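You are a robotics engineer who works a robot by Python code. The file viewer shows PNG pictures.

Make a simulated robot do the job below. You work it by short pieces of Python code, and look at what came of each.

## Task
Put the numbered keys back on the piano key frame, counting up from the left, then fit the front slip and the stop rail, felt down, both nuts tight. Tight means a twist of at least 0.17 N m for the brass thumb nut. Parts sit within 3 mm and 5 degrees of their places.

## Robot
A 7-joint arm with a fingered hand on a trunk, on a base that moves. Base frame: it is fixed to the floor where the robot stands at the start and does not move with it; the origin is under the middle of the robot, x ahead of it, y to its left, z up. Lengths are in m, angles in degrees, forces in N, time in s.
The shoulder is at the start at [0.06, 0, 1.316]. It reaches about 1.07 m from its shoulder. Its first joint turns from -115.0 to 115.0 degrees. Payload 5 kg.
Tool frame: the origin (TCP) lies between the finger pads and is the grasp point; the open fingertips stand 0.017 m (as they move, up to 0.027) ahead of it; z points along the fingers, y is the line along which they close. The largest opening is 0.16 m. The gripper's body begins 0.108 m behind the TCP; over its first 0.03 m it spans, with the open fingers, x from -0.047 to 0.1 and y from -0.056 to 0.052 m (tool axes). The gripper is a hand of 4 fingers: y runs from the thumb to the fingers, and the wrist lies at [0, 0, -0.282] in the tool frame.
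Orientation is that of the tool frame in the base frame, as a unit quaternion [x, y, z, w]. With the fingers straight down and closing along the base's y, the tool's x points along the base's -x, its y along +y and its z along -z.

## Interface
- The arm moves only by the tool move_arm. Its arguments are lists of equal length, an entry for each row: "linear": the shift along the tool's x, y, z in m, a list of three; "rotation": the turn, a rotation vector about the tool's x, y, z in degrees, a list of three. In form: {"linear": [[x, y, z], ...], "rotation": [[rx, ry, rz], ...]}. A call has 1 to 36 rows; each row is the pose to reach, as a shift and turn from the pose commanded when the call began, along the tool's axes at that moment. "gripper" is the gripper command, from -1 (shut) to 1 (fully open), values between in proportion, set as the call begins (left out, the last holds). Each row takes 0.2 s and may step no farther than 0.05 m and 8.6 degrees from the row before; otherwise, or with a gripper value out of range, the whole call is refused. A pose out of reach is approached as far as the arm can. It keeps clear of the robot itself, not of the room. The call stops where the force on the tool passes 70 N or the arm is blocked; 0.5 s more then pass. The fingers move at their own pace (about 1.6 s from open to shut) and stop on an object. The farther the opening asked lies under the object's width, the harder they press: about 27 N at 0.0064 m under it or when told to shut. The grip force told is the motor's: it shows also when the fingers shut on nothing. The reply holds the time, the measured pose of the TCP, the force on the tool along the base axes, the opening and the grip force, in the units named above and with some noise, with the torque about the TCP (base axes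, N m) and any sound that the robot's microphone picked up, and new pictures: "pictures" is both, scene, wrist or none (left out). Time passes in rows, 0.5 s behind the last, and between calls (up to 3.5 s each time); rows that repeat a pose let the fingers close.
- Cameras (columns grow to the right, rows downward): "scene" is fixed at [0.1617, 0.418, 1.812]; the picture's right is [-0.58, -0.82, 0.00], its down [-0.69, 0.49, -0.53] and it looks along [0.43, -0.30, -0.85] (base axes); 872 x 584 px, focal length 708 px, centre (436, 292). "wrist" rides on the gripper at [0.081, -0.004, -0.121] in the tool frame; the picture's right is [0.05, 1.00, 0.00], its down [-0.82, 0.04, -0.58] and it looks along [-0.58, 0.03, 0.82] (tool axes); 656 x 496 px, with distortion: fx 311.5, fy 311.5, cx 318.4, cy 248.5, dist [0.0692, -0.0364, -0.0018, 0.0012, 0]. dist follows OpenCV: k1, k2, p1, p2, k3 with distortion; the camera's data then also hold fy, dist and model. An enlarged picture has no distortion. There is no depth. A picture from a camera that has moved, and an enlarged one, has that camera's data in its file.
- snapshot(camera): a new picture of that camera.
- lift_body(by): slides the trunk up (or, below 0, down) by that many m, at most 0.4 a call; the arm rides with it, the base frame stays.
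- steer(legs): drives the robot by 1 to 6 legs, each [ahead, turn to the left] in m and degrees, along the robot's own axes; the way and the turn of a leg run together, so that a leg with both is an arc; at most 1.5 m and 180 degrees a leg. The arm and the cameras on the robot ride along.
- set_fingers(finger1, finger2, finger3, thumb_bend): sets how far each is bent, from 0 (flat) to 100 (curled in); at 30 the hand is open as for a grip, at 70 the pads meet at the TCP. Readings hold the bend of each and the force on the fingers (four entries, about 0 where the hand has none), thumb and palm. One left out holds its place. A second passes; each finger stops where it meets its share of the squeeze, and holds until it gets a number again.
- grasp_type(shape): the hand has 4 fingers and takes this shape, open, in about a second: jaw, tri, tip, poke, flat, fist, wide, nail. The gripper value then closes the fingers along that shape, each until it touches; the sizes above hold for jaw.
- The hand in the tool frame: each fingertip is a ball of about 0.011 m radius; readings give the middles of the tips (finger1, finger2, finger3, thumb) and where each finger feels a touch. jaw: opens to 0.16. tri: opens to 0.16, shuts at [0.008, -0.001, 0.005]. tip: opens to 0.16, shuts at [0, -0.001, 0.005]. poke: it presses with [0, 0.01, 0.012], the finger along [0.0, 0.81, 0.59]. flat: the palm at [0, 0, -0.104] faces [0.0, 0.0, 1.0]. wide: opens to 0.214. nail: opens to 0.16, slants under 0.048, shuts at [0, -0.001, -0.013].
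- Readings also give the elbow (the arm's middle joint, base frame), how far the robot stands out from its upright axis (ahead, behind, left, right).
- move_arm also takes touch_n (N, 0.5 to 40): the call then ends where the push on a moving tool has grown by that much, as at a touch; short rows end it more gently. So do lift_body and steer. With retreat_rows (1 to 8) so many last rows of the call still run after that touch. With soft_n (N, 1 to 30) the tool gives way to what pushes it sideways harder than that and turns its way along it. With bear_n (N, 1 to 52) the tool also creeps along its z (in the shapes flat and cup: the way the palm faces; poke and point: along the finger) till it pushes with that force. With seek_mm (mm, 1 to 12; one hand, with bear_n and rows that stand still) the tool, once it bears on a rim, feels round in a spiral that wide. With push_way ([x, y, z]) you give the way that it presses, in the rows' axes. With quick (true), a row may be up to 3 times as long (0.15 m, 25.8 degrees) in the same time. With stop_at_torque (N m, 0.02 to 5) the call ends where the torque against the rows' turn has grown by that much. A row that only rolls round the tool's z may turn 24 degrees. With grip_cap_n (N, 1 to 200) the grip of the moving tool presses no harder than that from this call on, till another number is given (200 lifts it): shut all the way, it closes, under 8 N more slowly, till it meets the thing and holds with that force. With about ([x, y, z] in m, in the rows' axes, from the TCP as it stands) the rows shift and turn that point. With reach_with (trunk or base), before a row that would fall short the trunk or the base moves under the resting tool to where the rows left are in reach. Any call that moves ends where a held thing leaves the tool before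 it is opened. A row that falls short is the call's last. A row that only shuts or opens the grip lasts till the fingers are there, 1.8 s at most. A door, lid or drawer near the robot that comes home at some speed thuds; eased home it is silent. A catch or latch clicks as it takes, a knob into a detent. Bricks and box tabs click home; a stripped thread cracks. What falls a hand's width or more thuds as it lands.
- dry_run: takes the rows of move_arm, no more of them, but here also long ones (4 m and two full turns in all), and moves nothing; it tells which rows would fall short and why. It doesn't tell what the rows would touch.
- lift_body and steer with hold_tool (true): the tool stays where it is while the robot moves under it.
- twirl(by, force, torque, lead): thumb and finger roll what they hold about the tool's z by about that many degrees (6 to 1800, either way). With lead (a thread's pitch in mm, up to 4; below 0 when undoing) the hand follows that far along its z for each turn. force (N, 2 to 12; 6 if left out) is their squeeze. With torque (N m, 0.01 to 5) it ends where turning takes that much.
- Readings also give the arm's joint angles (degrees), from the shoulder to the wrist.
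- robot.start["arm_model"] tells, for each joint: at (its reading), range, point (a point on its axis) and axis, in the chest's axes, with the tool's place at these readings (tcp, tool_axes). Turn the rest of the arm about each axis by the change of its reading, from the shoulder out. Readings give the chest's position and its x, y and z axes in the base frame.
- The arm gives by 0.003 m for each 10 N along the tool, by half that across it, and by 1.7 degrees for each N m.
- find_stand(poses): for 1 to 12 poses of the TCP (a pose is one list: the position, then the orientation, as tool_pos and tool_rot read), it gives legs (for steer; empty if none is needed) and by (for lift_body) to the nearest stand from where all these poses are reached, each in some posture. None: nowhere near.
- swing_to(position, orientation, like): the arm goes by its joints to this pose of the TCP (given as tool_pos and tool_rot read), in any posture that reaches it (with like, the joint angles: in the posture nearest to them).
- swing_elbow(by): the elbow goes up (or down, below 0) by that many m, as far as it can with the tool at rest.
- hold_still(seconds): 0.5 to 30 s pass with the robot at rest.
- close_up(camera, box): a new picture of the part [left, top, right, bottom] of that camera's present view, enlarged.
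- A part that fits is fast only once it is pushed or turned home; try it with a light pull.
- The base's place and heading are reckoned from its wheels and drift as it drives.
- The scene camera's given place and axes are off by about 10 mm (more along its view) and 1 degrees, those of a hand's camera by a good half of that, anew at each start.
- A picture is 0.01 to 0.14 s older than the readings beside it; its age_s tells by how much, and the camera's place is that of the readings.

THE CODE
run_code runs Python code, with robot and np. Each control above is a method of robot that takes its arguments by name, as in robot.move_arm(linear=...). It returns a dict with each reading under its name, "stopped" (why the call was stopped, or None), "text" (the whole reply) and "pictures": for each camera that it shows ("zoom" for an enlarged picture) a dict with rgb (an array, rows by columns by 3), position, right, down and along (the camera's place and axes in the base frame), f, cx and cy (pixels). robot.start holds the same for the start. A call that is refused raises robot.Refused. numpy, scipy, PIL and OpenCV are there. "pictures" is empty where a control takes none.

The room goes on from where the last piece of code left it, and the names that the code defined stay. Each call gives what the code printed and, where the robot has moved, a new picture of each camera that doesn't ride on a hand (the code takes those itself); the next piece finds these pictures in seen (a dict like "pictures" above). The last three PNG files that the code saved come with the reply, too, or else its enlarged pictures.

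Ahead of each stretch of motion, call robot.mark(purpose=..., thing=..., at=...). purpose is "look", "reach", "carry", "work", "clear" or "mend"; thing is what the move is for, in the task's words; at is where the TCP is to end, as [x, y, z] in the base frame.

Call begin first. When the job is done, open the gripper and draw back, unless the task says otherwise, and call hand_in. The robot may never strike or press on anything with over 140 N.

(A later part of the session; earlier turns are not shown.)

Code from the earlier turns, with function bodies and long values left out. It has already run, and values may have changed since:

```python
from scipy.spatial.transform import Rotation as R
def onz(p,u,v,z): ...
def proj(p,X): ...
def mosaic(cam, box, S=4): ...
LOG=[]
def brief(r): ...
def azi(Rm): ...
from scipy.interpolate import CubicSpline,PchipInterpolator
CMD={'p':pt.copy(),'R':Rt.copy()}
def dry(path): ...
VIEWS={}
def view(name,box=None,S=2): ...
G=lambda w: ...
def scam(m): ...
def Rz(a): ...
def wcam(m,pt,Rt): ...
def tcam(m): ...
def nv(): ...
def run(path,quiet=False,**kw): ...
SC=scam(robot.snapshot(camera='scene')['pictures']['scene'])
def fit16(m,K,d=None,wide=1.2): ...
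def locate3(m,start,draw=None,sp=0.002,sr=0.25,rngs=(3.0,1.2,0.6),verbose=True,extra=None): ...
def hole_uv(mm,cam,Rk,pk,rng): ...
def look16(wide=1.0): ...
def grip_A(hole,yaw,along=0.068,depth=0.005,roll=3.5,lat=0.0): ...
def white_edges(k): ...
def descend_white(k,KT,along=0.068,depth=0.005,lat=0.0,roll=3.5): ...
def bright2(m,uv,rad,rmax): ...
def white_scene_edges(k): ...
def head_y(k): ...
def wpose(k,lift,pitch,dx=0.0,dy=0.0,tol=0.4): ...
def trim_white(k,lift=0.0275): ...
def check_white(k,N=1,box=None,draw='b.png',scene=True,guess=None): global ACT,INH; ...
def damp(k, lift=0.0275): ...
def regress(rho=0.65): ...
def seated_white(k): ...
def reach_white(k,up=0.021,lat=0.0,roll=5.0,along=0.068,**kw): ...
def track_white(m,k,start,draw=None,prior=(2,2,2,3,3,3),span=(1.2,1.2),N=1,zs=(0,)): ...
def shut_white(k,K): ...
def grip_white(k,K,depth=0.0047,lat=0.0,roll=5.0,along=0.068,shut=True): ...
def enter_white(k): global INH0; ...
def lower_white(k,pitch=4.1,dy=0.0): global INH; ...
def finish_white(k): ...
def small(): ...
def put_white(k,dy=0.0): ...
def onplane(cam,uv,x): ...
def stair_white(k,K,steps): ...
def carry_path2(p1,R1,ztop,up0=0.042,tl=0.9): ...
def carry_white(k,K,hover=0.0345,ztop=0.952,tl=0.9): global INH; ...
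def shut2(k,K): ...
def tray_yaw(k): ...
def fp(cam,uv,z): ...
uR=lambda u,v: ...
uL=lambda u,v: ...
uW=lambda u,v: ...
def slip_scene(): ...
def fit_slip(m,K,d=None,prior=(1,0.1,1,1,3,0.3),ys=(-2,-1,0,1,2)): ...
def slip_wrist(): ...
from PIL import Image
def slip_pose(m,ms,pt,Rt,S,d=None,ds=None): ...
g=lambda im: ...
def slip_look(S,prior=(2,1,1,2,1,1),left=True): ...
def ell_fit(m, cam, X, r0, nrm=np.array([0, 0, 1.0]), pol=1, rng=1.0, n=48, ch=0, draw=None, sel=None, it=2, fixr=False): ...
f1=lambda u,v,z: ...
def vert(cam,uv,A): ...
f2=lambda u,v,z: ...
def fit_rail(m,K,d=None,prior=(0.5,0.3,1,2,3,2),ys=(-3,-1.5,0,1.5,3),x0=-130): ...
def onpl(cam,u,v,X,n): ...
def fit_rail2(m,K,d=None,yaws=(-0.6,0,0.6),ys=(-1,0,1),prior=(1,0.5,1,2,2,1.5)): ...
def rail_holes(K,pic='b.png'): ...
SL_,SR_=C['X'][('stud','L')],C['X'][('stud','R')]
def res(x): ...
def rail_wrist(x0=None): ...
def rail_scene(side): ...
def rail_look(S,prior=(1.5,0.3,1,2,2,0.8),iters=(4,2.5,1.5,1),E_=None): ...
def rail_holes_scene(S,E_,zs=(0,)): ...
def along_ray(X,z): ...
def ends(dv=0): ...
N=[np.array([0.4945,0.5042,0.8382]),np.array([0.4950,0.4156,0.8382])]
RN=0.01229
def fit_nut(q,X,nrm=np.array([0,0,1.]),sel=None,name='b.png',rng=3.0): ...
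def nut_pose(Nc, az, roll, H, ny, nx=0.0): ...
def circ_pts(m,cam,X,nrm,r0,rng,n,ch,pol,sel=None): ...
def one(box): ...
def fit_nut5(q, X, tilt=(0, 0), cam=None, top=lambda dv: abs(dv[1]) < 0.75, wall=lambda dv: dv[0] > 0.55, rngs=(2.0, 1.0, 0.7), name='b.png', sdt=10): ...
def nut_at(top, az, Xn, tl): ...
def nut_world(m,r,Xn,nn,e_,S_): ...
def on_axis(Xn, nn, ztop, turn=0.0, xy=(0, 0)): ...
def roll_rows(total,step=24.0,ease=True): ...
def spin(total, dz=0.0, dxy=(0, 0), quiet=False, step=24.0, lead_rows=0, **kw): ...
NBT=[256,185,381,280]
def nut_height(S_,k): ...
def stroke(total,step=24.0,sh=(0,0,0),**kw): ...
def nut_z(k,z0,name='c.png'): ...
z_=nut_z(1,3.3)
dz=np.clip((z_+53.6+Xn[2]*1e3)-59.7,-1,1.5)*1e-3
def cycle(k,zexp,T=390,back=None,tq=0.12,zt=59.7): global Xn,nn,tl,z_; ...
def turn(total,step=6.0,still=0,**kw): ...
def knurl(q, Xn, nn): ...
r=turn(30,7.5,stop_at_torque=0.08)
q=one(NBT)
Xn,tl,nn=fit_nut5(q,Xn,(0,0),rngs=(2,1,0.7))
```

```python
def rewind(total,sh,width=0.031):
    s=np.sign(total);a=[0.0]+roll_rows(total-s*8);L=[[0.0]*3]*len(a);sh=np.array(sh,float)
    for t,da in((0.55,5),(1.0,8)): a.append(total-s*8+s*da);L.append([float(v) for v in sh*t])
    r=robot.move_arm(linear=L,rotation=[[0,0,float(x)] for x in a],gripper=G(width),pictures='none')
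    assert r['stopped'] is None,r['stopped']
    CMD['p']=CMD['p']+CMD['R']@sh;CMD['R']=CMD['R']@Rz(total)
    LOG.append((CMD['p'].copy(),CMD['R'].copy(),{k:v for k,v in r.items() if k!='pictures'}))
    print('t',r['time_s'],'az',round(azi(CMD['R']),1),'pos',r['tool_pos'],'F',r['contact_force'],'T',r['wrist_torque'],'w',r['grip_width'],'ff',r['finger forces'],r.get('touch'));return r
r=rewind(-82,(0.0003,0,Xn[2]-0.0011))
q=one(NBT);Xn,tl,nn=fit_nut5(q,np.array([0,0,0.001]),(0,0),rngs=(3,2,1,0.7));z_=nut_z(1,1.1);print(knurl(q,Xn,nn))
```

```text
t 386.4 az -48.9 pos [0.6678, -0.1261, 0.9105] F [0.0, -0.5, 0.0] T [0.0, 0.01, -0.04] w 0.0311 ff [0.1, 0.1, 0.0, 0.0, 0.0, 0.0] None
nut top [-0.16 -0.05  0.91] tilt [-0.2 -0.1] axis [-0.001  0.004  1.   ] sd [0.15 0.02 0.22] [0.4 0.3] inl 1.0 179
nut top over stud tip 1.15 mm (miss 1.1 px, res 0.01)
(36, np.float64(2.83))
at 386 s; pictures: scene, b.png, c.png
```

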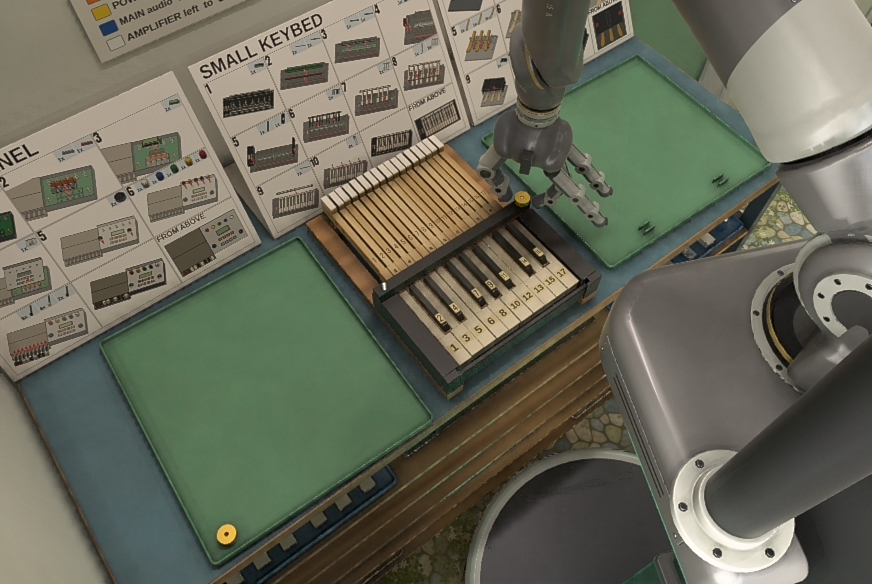

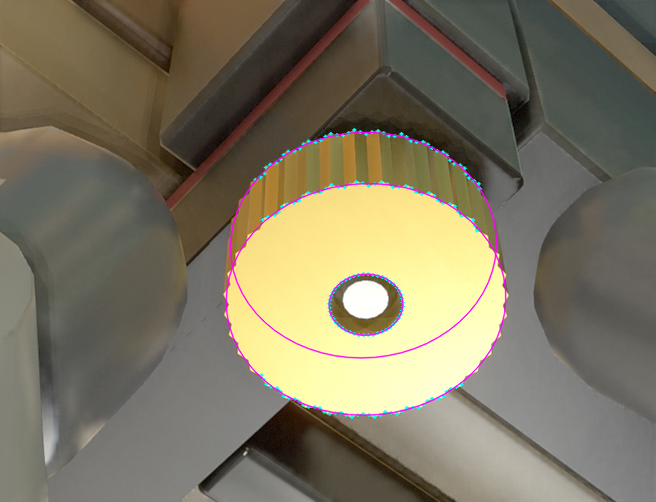

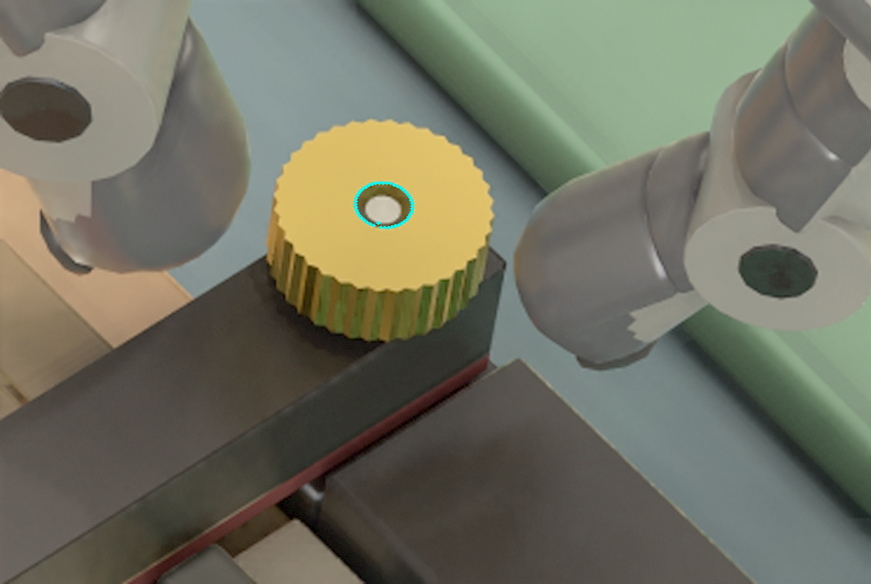

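```python
r=run([(CMD['p'],CMD['R'])]*2,gripper=-1,grip_cap_n=20,pictures='none');print(r.get('touch'),r['bend'],r['gripper_force'])
q=one(NBT);Xn,tl,nn=fit_nut5(q,Xn,(0,0),rngs=(2,1,0.7),top=lambda dv:abs(dv[1])<0.7);print(knurl(q,Xn,nn))
assert r['finger forces'][1]>9 and abs(r['wrist_torque'][2])<0.07
r=turn(72,3.0,stop_at_torque=0.21)
q=one(NBT);Xn,tl,nn=fit_nut5(q,Xn,(0,0),rngs=(2,1,0.7),top=lambda dv:abs(dv[1])<0.7);print(knurl(q,Xn,nn));z_=nut_z(1,1.1)
```

```text
t 387.9 cmd [ 0.6684 -0.1266  0.9112] -48.94 rows 2 pos [0.6679, -0.1278, 0.9115] F [0.2, 1.7, 0.3] T [0.02, 0.02, -0.06] w 0.0194 ff [0.1, 16.9, 0.1, 0.0, 17.1, 0.1] J7 87.0 {'mean force': [0.3, -0.02, 0.05]}
[None, [0.0015, 0.012, 0.0062], None, [-0.0014, -0.0121, 0.0038]] [16.0, 66.0, 16.0, 65.0] 20.0
nut top [-0.4  -0.24  0.11] tilt [-0.2 -0.2] axis [-0.003  0.003  1.   ] sd [0.15 0.02 0.23] [0.4 0.3] inl 1.0 171
(36, np.float64(1.14))
STOPPED stopped in row 23: the torque grew by the amount asked; the commanded pose is now the measured one
t 394.6 az -114.9 pos [0.6679, -0.1275, 0.9116] F [-0.3, -0.6, 0.7] T [0.01, 0.05, 0.19] w 0.019 ff [0.0, 18.8, 0.0, 0.0, 19.1, 0.0] bend [27.0, 66.0, 27.0, 66.0] J [-40.9, 59.3, -31.7, 111.8, 57.3, 34.3, 134.1] [None, [-0.001, 0.0123, 0.0056], None, [0.0008, -0.0111, 0.003]] {'stopped in row 23': 'the torque grew by the amount asked; the commanded pose is now the measured one'}
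nut top [0.54 0.21 0.17] tilt [0.1 0.1] axis [ 0.001 -0.001  1.   ] sd [0.15 0.02 0.23] [0.4 0.3] inl 0.99 171
(36, np.float64(1.09))
nut top over stud tip 1.19 mm (miss 7.1 px, res 0.19)
at 395 s; pictures: scene, b.png, c.png
```

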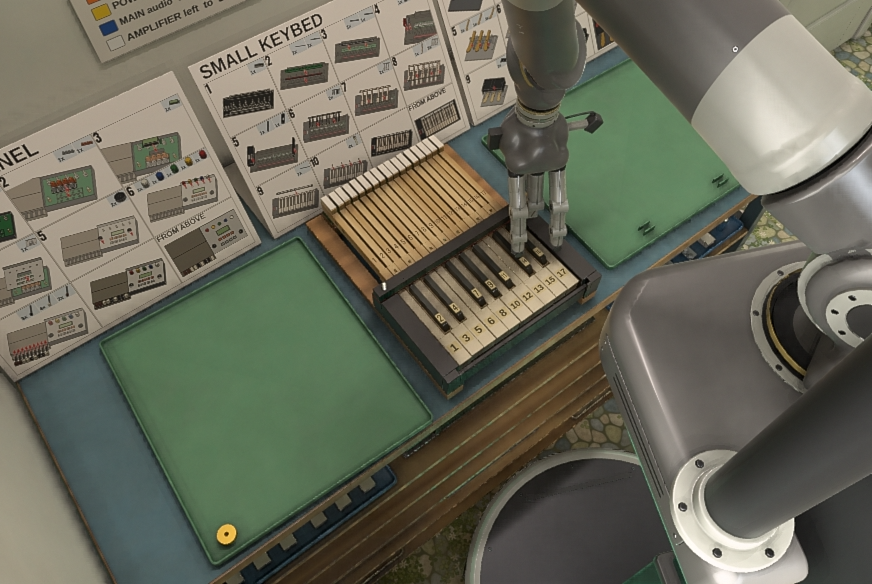

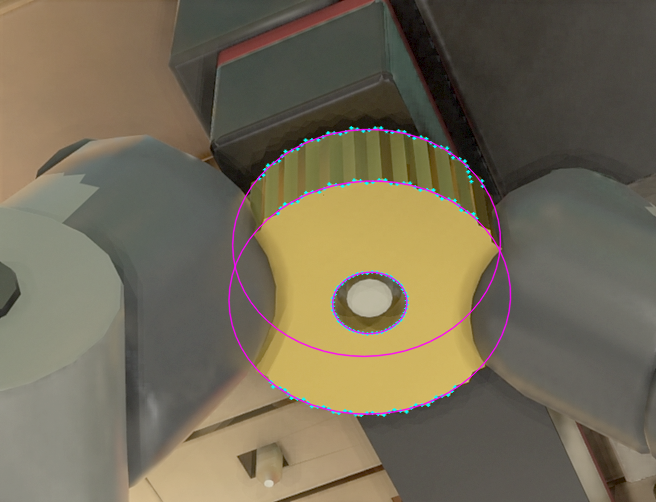

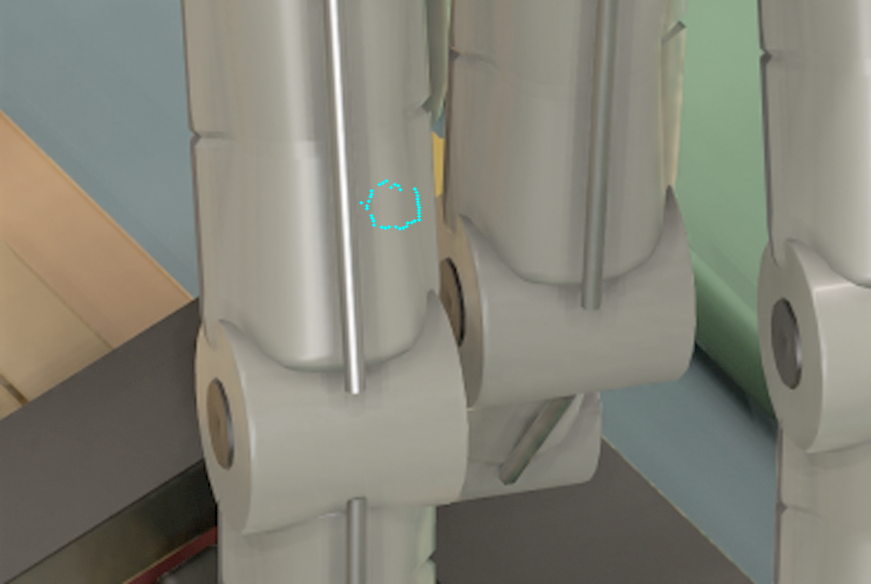

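```python
r=turn(22,4.4);tz=[r['wrist_torque'][2]]
for _ in range(2):
    r=robot.hold_still(seconds=0.5);tz.append(r['wrist_torque'][2])
print(tz,r['finger forces'],r.get('touch'))
q=one(NBT);Xn,tl,nn=fit_nut5(q,Xn,(0,0),rngs=(2,1,0.7),top=lambda dv:abs(dv[1])<0.7);print(knurl(q,Xn,nn))
```

```text
t 395.8 az -136.9 pos [0.6664, -0.1295, 0.9112] F [-2.9, -4.2, 0.8] T [0.04, 0.22, 0.41] w 0.0197 ff [0.0, 24.3, 0.1, 0.1, 20.3, 0.0] bend [27.0, 66.0, 27.0, 65.0] J [-44.5, 61.5, -36.2, 111.9, 60.9, 38.7, 151.9] [None, [-0.0044, 0.0162, 0.0128], None, [0.0001, -0.0112, 0.0039]] {}
[0.41, 0.38, 0.41] [0.0, 23.9, 0.0, 0.1, 20.1, 0.1] [None, [-0.004, 0.0158, 0.013], None, [-0.0004, -0.0101, 0.0035]]
nut top [-1.59  0.45  0.4 ] tilt [ 0.5 -0. ] axis [-0.001 -0.008  1.   ] sd [0.16 0.02 0.24] [0.4 0.3] inl 0.99 170
(36, np.float64(2.56))
at 397 s; pictures: scene, b.png
```

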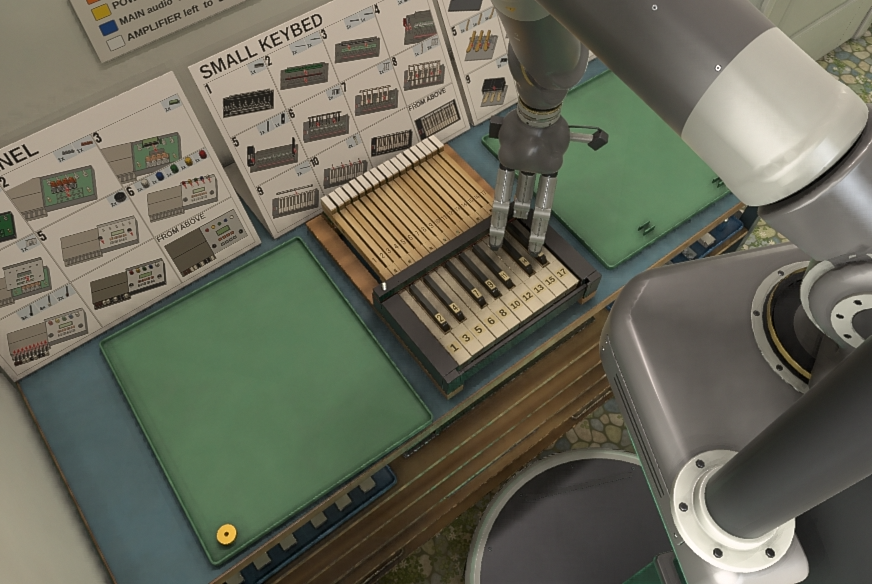

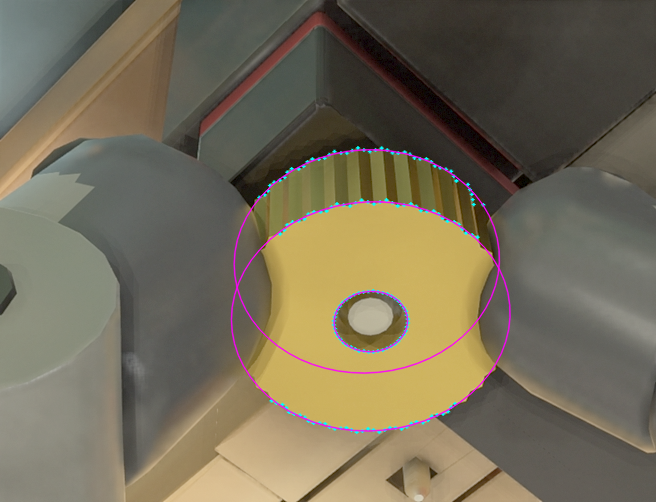

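```python
r=rewind(-68,(-0.0008,0.0003,-0.0008))
q=one(NBT);Xn,tl,nn=fit_nut5(q,np.array([0,0,0.001]),(0,0),rngs=(3,2,1,0.7));z_=nut_z(1,1.0);print(knurl(q,Xn,nn))
r=run([(CMD['p'],CMD['R'])]*2,gripper=-1,pictures='none');print(r.get('touch'),r['bend'],r['gripper_force'])
q=one(NBT);Xn,tl,nn=fit_nut5(q,Xn,(0,0),rngs=(2,1,0.7),top=lambda dv:abs(dv[1])<0.7);print(knurl(q,Xn,nn))
r=turn(21,3.0,stop_at_torque=0.29);tz=[r['wrist_torque'][2]]
q=one(NBT);Xn,tl,nn=fit_nut5(q,Xn,(0,0),rngs=(2,1,0.7),top=lambda dv:abs(dv[1])<0.7);print(knurl(q,Xn,nn))
r=robot.hold_still(seconds=0.5);tz.append(r['wrist_torque'][2]);print(tz,r.get('touch'))
```

```text
t 399.9 az -68.9 pos [0.6695, -0.1261, 0.9118] F [0.1, 0.3, -0.6] T [0.0, 0.01, -0.01] w 0.0314 ff [0.0, 0.1, 0.0, 0.0, 0.1, 0.0] None
nut top [0.77 0.17 1.48] tilt [0.2 0.1] axis [ 0.002 -0.004  1.   ] sd [0.15 0.02 0.23] [0.4 0.3] inl 1.0 179
nut top over stud tip 1.05 mm (miss 1.1 px, res 0.01)
(36, np.float64(-0.32))
t 401.2 cmd [ 0.6688 -0.1258  0.912 ] -68.91 rows 2 pos [0.6675, -0.1257, 0.9118] F [-0.1, 0.3, -1.0] T [-0.03, 0.04, -0.04] w 0.0188 ff [0.0, 17.4, 0.0, 0.0, 17.4, 0.1] J7 99.0 {'mean force': [-0.18, 0.02, 0.34]}
[None, [0.0013, 0.0114, 0.0059], None, [-0.0006, -0.0111, 0.0043]] [9.0, 66.0, 12.0, 66.0] 20.2
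nut top [0.72 0.22 0.68] tilt [0.1 0. ] axis [ 0.    -0.002  1.   ] sd [0.15 0.02 0.23] [0.4 0.3] inl 1.0 171
(36, np.float64(-0.7))
t 403.8 az -89.9 pos [0.6677, -0.126, 0.912] F [0.1, -1.0, -0.2] T [-0.06, 0.06, 0.27] w 0.0191 ff [0.0, 20.8, 0.0, 0.0, 20.3, 0.0] bend [27.0, 66.0, 27.0, 66.0] J [-37.1, 57.4, -27.3, 111.7, 52.2, 30.8, 114.0] [None, [-0.0012, 0.0114, 0.0054], None, [0.0023, -0.0116, 0.0038]] {}
nut top [0.63 0.27 0.83] tilt [0.  0.2] axis [ 0.004 -0.     1.   ] sd [0.15 0.02 0.23] [0.5 0.3] inl 1.0 171
(36, np.float64(2.5))
[0.27, 0.23] [None, [-0.0011, 0.012, 0.0061], None, [0.0021, -0.0109, 0.004]]
at 404 s; pictures: scene, c.png, b.png
```

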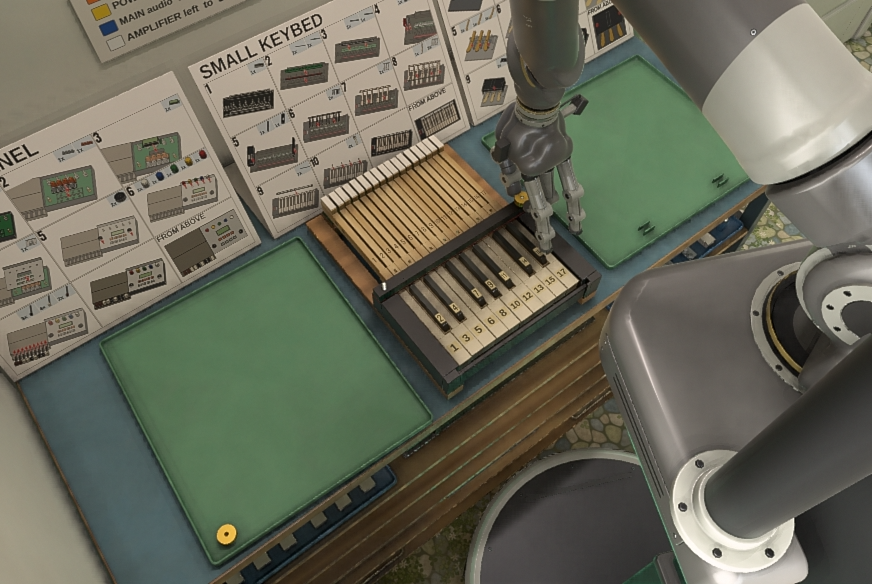

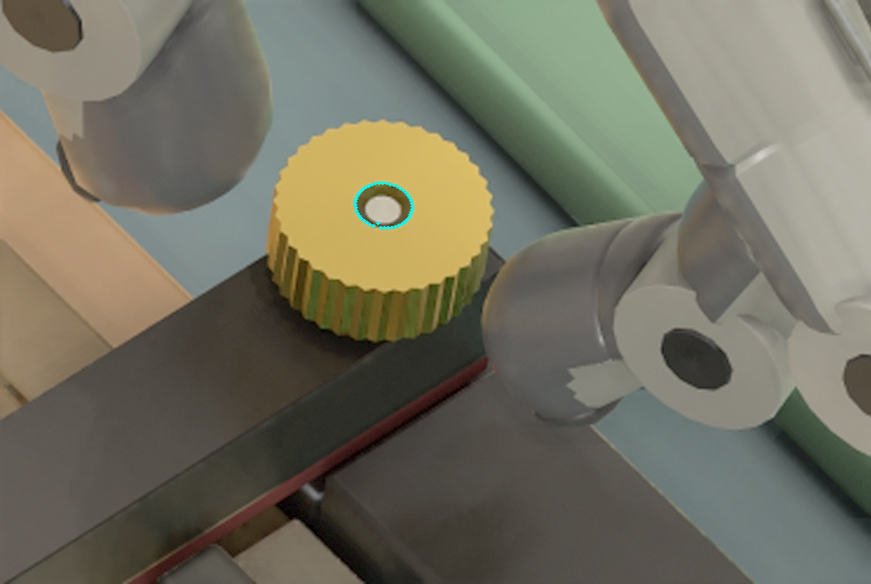

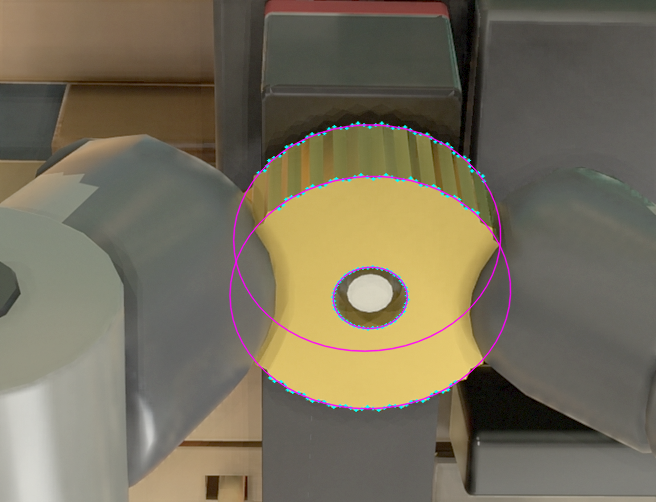

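```python
v=VIEWS['v170'];cw=wcam(v,v['cmd'][0]+[-0.001,0.001,-0.001],v['cmd'][1])
print('wall foot',onz(cw,828,100,0.0),onz(cw,838,5,0.0))
print('table left edge',onz(SC,20,385,0.822),onz(SC,110,580,0.822))
mn=mosaic('scene',[205,515,250,555],14);cn=scam(mn);print(ell_fit(mn,cn,N[0],0.00323,ch=2,pol=1))
ms=mosaic('scene',[0,380,260,584],4);Image.fromarray(g(ms['rgb'])).save('a.png')
```

```text
wall foot [0.4528 0.6607 0.    ] [0.3551 0.6519 0.    ]
table left edge [0.8729 0.6582 0.822 ] [0.5352 0.6545 0.822 ]
(array([0.4944, 0.5042, 0.8382]), np.float64(0.003247851038542317), 0.013937699794570706, 48)
at 404 s; pictures: a.png
```

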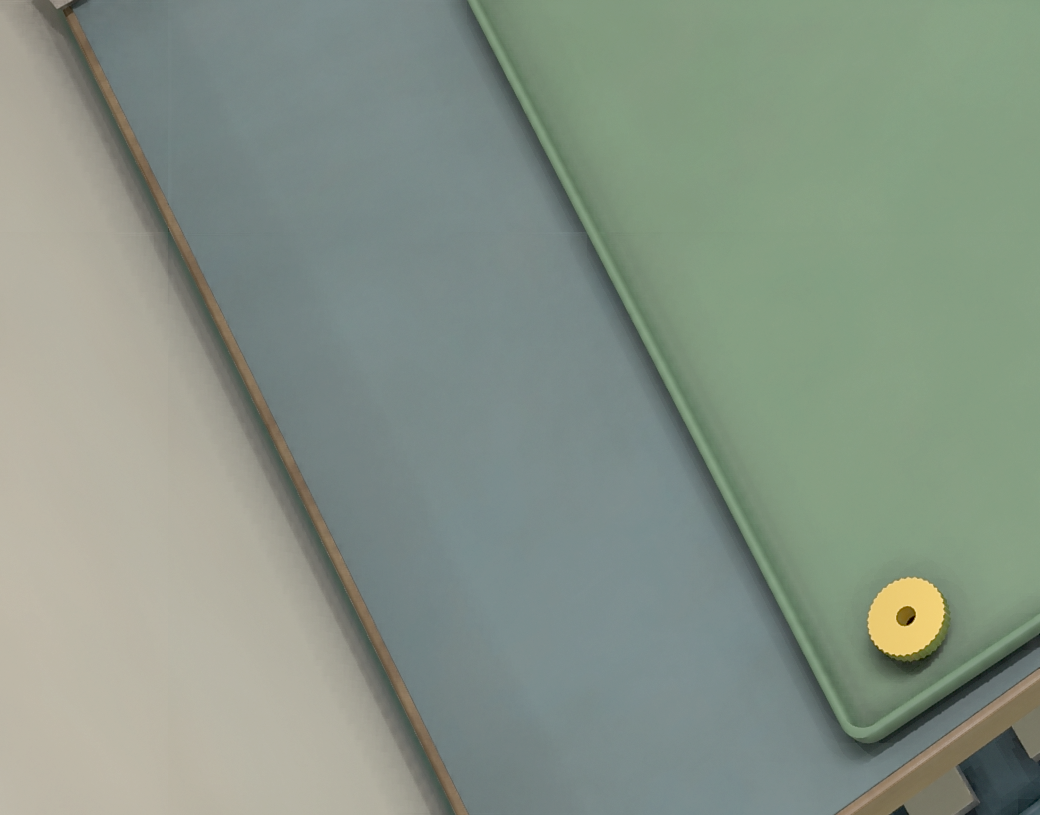

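```python
p0=CMD['p'].copy();R0=CMD['R'].copy();TH=-(180-azi(R0))
eT=np.array([0.0,0.001,-0.001])
p1=np.array([N[0][0],N[0][1]-0.002,0.866])-eT;dd=p1-p0;dd[2]=0
W=np.array([np.r_[p0,0],np.r_[p0+[0,0,0.02],0],np.r_[(p0+dd*0.15)[:2],0.942,TH*0.14],np.r_[(p0+dd*0.5)[:2],0.942,TH*0.55],np.r_[(p0+dd*0.85)[:2],0.915,TH*0.94],np.r_[p1+[0,-0.004,0.016],TH],np.r_[p1,TH]])
s=np.r_[0,np.cumsum(np.linalg.norm(np.diff(W[:,:3],axis=0),axis=1)+0.004)];cp=PchipInterpolator(s,W)
v=np.ones(20);v[0]=0.45;v[1]=0.75;v[-1]=0.25;v[-2]=0.45;v[-3]=0.75;PW=cp(np.cumsum(v)/v.sum()*s[-1])
L=[[0.0]*3]+[[float(x) for x in R0.T@(w_[:3]-p0)] for w_ in PW];Q=[[0.0]*3]+[[0,0,float(w_[3])] for w_ in PW]
print(np.abs(np.diff(PW[:,3])).max(),np.linalg.norm(np.diff(PW[:,:3],axis=0),axis=1).max());print(PW.round(3))
print(robot.dry_run(linear=L,rotation=Q)['text'])
```

```text
21.337653862938794 0.04712217598179781
[[   0.669   -0.126    0.929    0.   ]
 [   0.666   -0.116    0.936   -3.676]
 [   0.654   -0.074    0.941  -20.317]
 [   0.642   -0.029    0.942  -39.22 ]
 [   0.631    0.009    0.942  -56.933]
 [   0.621    0.048    0.942  -76.091]
 [   0.61     0.086    0.942  -96.094]
 [   0.599    0.125    0.942 -116.343]
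 [   0.588    0.163    0.942 -136.238]
 [   0.578    0.202    0.942 -155.45 ]
 [   0.567    0.24     0.94  -176.075]
 [   0.556    0.279    0.936 -197.413]
 [   0.546    0.317    0.931 -217.861]
 [   0.535    0.355    0.925 -235.818]
 [   0.525    0.393    0.918 -249.683]
 [   0.513    0.431    0.91  -259.112]
 [   0.5      0.473    0.899 -266.834]
 [   0.495    0.494    0.887 -269.762]
 [   0.494    0.5      0.876 -269.908]
 [   0.494    0.501    0.867 -269.908]]
every row is in reach
fingertips at the last pose, as now bent (base frame): [[0.468, 0.597, 0.864], [0.498, 0.521, 0.862], [0.528, 0.596, 0.864], [0.498, 0.482, 0.864]]
at 404 s; pictures: scene
```

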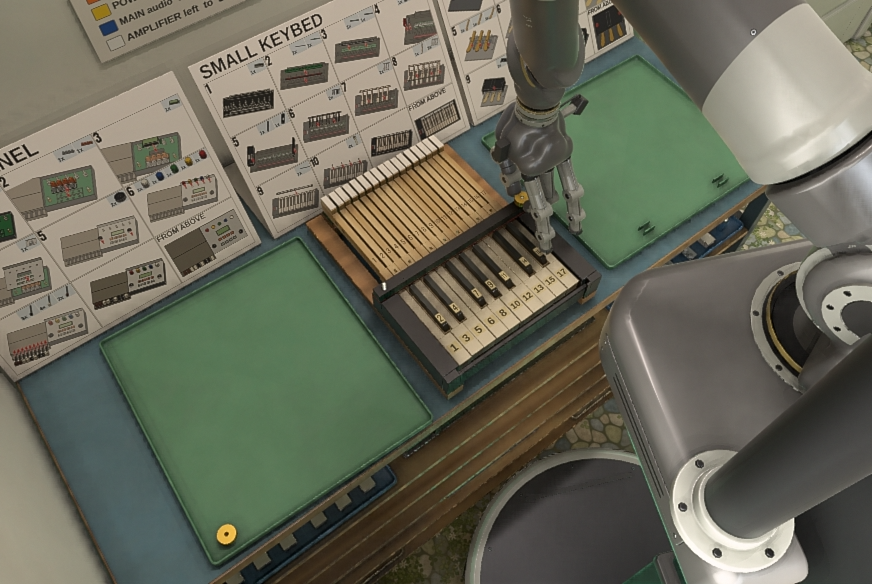

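```python
CMD['R']=Rz(-0.33)@CMD['R'];R0=CMD['R'].copy();TH=-(180-azi(R0));PW[:,3]*=TH/PW[-1,3]
L=[[float(x) for x in R0.T@(w_[:3]-p0)] for w_ in PW];Q=[[0,0,float(w_[3])] for w_ in PW]
t=robot.dry_run(linear=L,rotation=Q)['text'];print(t);assert t.startswith('every row')
robot.mark(purpose='clear',thing='thumb nut',at=[float(v) for v in CMD['p']])
r=run([(CMD['p'],CMD['R'])],gripper=G(0.030),pictures='none');assert max(r['finger forces'])<0.6
robot.mark(purpose='reach',thing='thumb nut',at=[float(N[0][0]),float(N[0][1]-0.008),0.842])
r=robot.move_arm(linear=L,rotation=Q,quick=True,pictures='none');brief(r);assert r['stopped'] is None
CMD['p']=PW[-1,:3].copy();CMD['R']=R0@Rz(TH);LOG.append((CMD['p'].copy(),CMD['R'].copy(),{k:v for k,v in r.items() if k!='pictures'}))
m=view(nv(),None,2);Image.fromarray(g(m['rgb'])).save('a.png')
q=one([256,160,381,255]);Xn,tl,nn=fit_nut5(q,np.array([0,0.002,0.027]),(0,0),rngs=(5,3,2,1,0.7));print('arm error',(N[0]-CMD['p']-CMD['R']@Xn)*1e3)
```

```text
every row is in reach
fingertips at the last pose, as now bent (base frame): [[0.464, 0.596, 0.864], [0.494, 0.52, 0.862], [0.524, 0.595, 0.864], [0.494, 0.481, 0.864]]
t 405.6 cmd [ 0.6688 -0.1258  0.912 ] -90.24 rows 1 pos [0.6681, -0.1259, 0.912] F [0.1, -0.6, 0.5] T [-0.03, -0.04, -0.01] w 0.0289 ff [0.0, 0.0, 0.1, 0.1, 0.0, 0.1] J7 114.2 {'mean force': [-0.41, -0.49, 0.32]}
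t 410.2 stop None pos [0.4936, 0.5004, 0.8675] rot [0.0, 1.0, 0.002, 0.004] F [-0.2, 0.3, -0.4] T [-0.03, -0.01, -0.02] w 0.03 gf 0.0
  J [-72.8, 71.0, 17.8, 77.9, -41.0, 41.2, -19.1] chest [0.1435, -0.0261, 1.3578] ff [0.0, 0.0, 0.1, 0.1, 0.0, 0.1] tips [[0.0307, 0.1256, -0.0153], [0.0001, 0.0253, 0.006], [-0.0301, 0.1247, -0.0145], [0.0005, -0.0276, 0.0046]] {"joints allow a turn about the tool's z of": [240.0, -160.0]}
v179 cam-derived tool [0.4941 0.5005 0.8667] diff mm [-0.4438 -0.7275 -0.3422] rot diff [ 0.2071 -0.3925 -0.0006] (1007, 1328, 3) 636.4
nut top [-1.04  0.96 28.9 ] tilt [0.1 0.4] axis [ 0.008 -0.003  1.   ] sd [0.15 0.02 0.27] [0.5 0.3] inl 1.0 179
arm error [-1.0667  2.0564  0.0966]
at 410 s; pictures: scene, a.png, b.png
```

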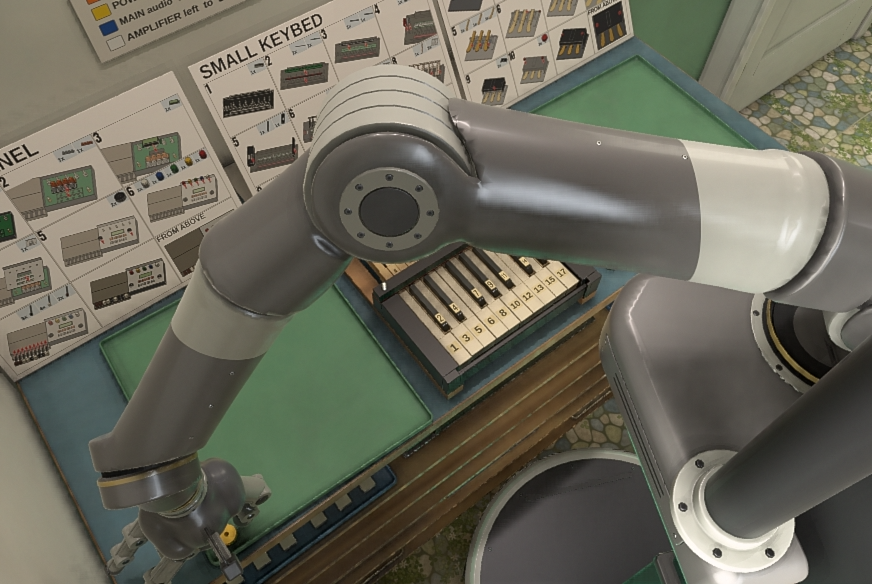

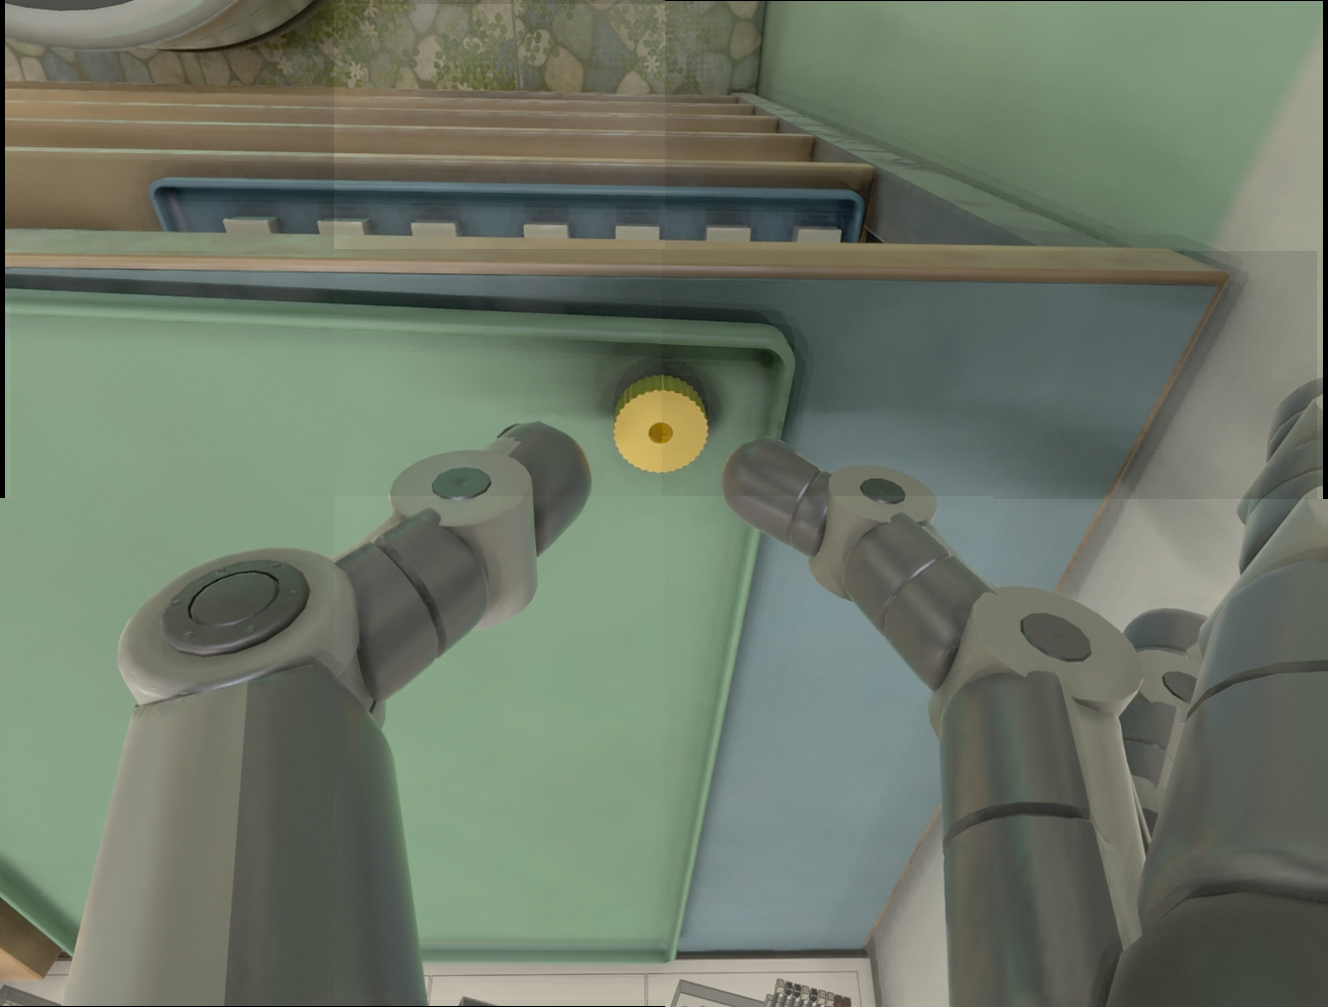

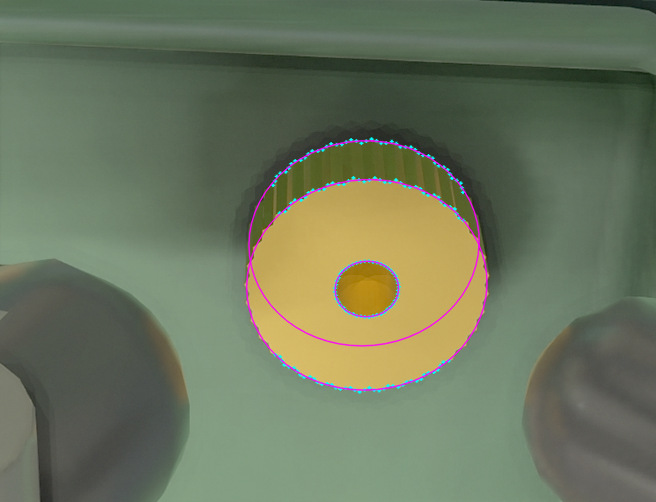

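```python
path=[on_axis(Xn,nn,zt*1e-3,xy=(0.0002,ny*1e-3)) for ny,zt in((2.3,21),(2.5,14.5),(3.0,11.3),(5.9,8.7),(9.2,6.0),(10.3,4.9))]
dry(path);Nc=CMD['p']+CMD['R']@Xn
r=run(path,pictures='none');print(r.get('touch'))
q=one(NBT);Xn,tl,nn=fit_nut5(q,np.array([0,0.0035,0.0049]),(0,0),rngs=(3,2,1,0.7),top=lambda dv:dv[1]<0.7)
```

```text
6 every row is in reach
fingertips at the last pose, as now bent (base frame): [[0.465, 0.617, 0.859], [0.495, 0.517, 0.838], [0.525, 0.617, 0.858], [0.495, 0.464, 0.84]]
t 411.7 cmd [0.4958 0.4919 0.843 ] 180.0 rows 6 pos [0.4948, 0.493, 0.8439] F [0.1, 0.1, -0.7] T [0.01, -0.01, 0.0] w 0.0299 ff [0.0, 0.3, 0.1, 0.0, 0.1, 0.1] J7 -19.6 {}
None
nut top [0.33 2.58 4.39] tilt [-0.1 -0.3] axis [-0.006  0.003  1.   ] sd [0.14 0.02 0.21] [0.4 0.3] inl 1.0 209
at 412 s; pictures: scene, b.png
```

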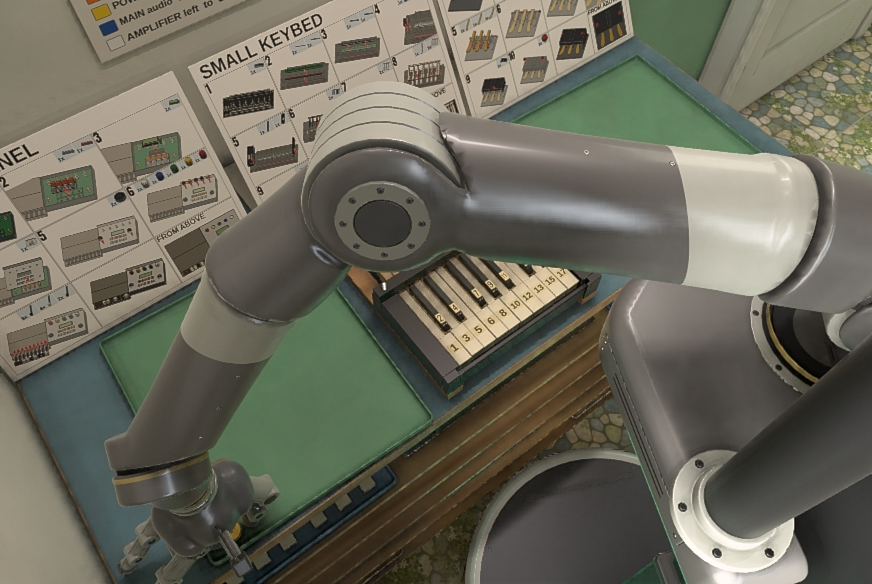

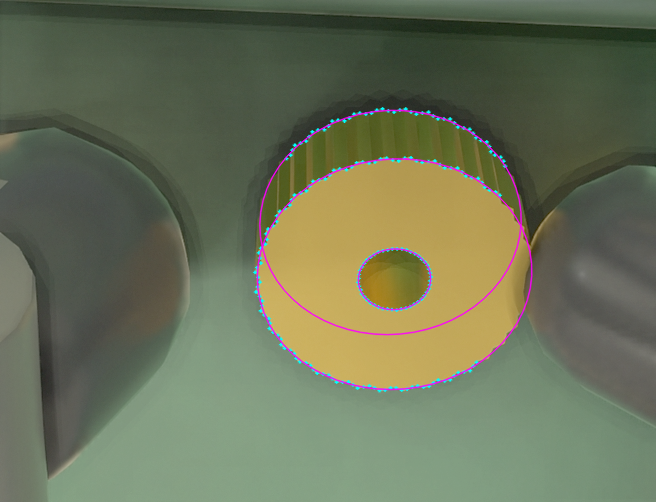

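```python
p0=CMD['p'].copy();R0=CMD['R'].copy()
path=[(p0+R0@np.array([0.0002,0.0004,dz]),R0) for dz in (0.0012,0.0022)]
r=run(path,touch_n=3,pictures='none');print(r.get('touch'))
q=one(NBT);Xn,tl,nn=fit_nut5(q,Xn-[0,0,0.0015],(0,0),rngs=(3,2,1,0.7),top=lambda dv:dv[1]<0.7)
```

```text
STOPPED stopped in row 2: the force on the tool changed by as much as was asked; the commanded pose now lies on the row's line, as far along as the tool got
t 412.7 cmd [0.4958 0.4919 0.843 ] 180.0 rows 2 pos [0.4951, 0.4931, 0.8434] F [0.0, -0.8, 1.2] T [0.0, -0.02, 0.0] w 0.0304 ff [0.1, 0.4, 0.1, 0.0, 1.3, 0.1] J7 -19.7 {'stopped in row 2': "the force on the tool changed by as much as was asked; the commanded pose now lies on the row's line, as far along as the tool got"}
[None, [-0.005, 0.0236, 0.0191], None, [-0.0051, -0.0322, 0.019]]
nut top [0.55 2.36 3.86] tilt [ 0.  -0.3] axis [-0.005 -0.001  1.   ] sd [0.14 0.02 0.22] [0.4 0.3] inl 1.0 209
at 413 s; pictures: scene, b.png
```

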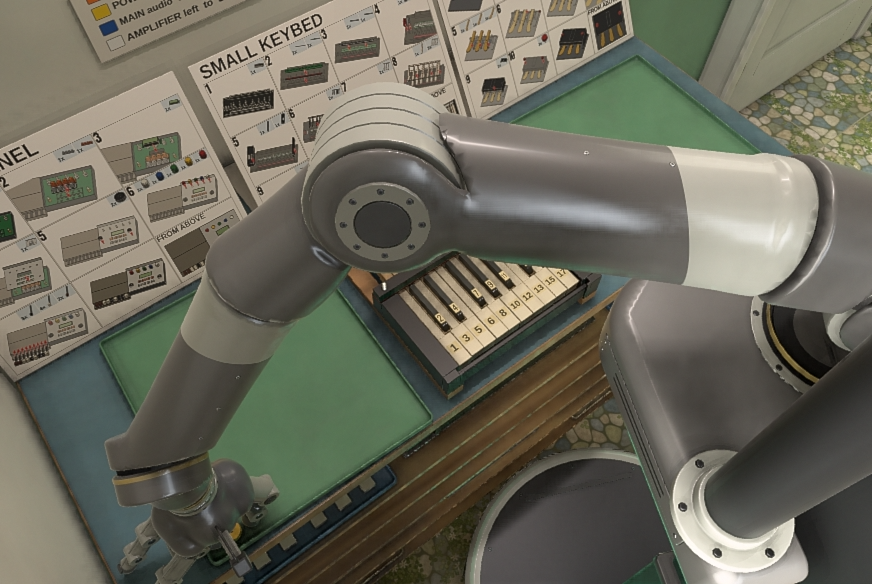

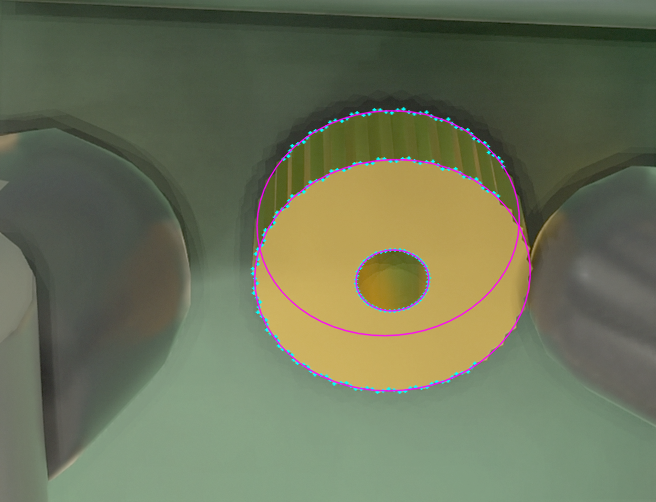

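```python
r=run([(CMD['p']+CMD['R']@np.array([0.0003,0.0005,0.0009]),CMD['R'])]*2,gripper=-1,grip_cap_n=6,pictures='none');print(r.get('touch'),r['fingertips'])
q=one(NBT);Xn,tl,nn=fit_nut5(q,np.array([0.0003,-0.0018,0.003]),(0,0),rngs=(3,2,1,0.7))
```

```text
t 413.5 cmd [0.4955 0.4924 0.8421] 180.0 rows 2 pos [0.4955, 0.4945, 0.843] F [0.6, 0.0, 1.3] T [-0.02, -0.01, 0.01] w 0.0197 ff [0.1, 1.9, 0.0, 0.0, 2.3, 0.0] J7 -19.6 {}
[None, [-0.0021, 0.014, 0.0097], None, [-0.002, -0.0171, 0.0112]] [[0.0307, 0.1256, -0.0153], [0.0003, 0.0205, 0.0071], [-0.0301, 0.1247, -0.0145], [-0.0003, -0.0233, 0.0043]]
nut top [ 0.07 -0.42  4.38] tilt [-0.1 -0.2] axis [-0.004  0.001  1.   ] sd [0.15 0.02 0.23] [0.4 0.3] inl 1.0 179
at 413 s; pictures: scene, b.png
```

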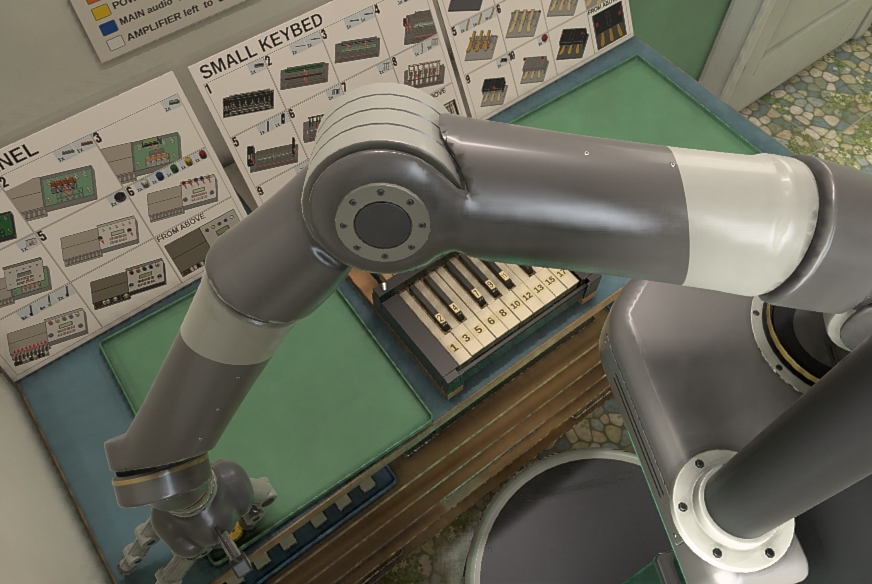

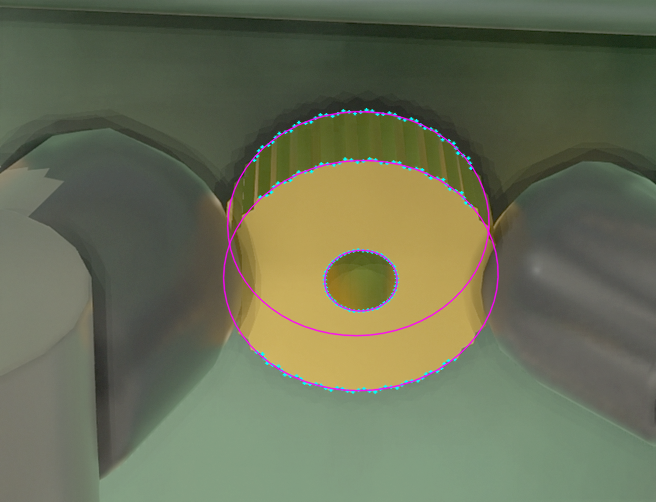

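```python
r=run([(CMD['p']+CMD['R']@np.array([0,0,0.0005]),CMD['R'])]*3,pictures='none');print(r.get('touch'),r['fingertips'],r['gripper_force'])
q=one(NBT);Xn,tl,nn=fit_nut5(q,Xn,(0,0),rngs=(2,1,0.7))
if min(r['finger forces'][1],r['finger forces'][4])>3.8:
    robot.mark(purpose='carry',thing='thumb nut',at=[float(SL_[0]),float(SL_[1]),0.918])
    p0=CMD['p'].copy();R0=CMD['R'].copy()
    r=run([(p0+[0,0,dz],R0) for dz in (0.003,0.009,0.016)],pictures='none');print(r.get('touch'),r['fingertips'],r['gripper_force'])
    q=one(NBT);Xn,tl,nn=fit_nut5(q,Xn,tl,rngs=(2,1,0.7))
```

```text
t 414.6 cmd [0.4955 0.4924 0.8416] 180.0 rows 3 pos [0.495, 0.4923, 0.8425] F [-0.4, -0.5, 2.5] T [-0.11, 0.04, 0.01] w 0.0216 ff [0.0, 5.2, 0.0, 0.1, 8.1, 0.1] J7 -19.7 {'mean force': [-0.54, -1.1, 3.2]}
[None, [-0.001, 0.0123, 0.006], None, [-0.0014, -0.0178, 0.0117]] [[0.0303, 0.0995, 0.0029], [0.0006, 0.02, 0.0056], [-0.0298, 0.1, 0.0024], [-0.0003, -0.0233, 0.0043]] 5.9
nut top [ 0.   -0.87  3.59] tilt [-2.  -0.3] axis [-0.004  0.034  0.999] sd [0.15 0.02 0.23] [0.4 0.3] inl 1.0 179
t 415.7 cmd [0.4955 0.4924 0.8576] 180.0 rows 3 pos [0.4954, 0.493, 0.8571] F [0.2, -0.4, -0.9] T [-0.01, 0.01, 0.01] w 0.0207 ff [0.1, 4.8, 0.0, 0.0, 4.7, 0.0] J7 -19.8 {}
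[None, [-0.0011, 0.0115, 0.0061], None, [0.0004, -0.0116, 0.0063]] [[0.0303, 0.0945, 0.004], [0.0006, 0.02, 0.0056], [-0.03, 0.0941, 0.0049], [-0.0003, -0.0233, 0.0043]] 6.2
nut top [-0.07 -0.76  4.04] tilt [-0.9 -0.2] axis [-0.004  0.015  1.   ] sd [0.15 0.02 0.23] [0.4 0.3] inl 1.0 179
at 416 s; pictures: scene, b.png
```

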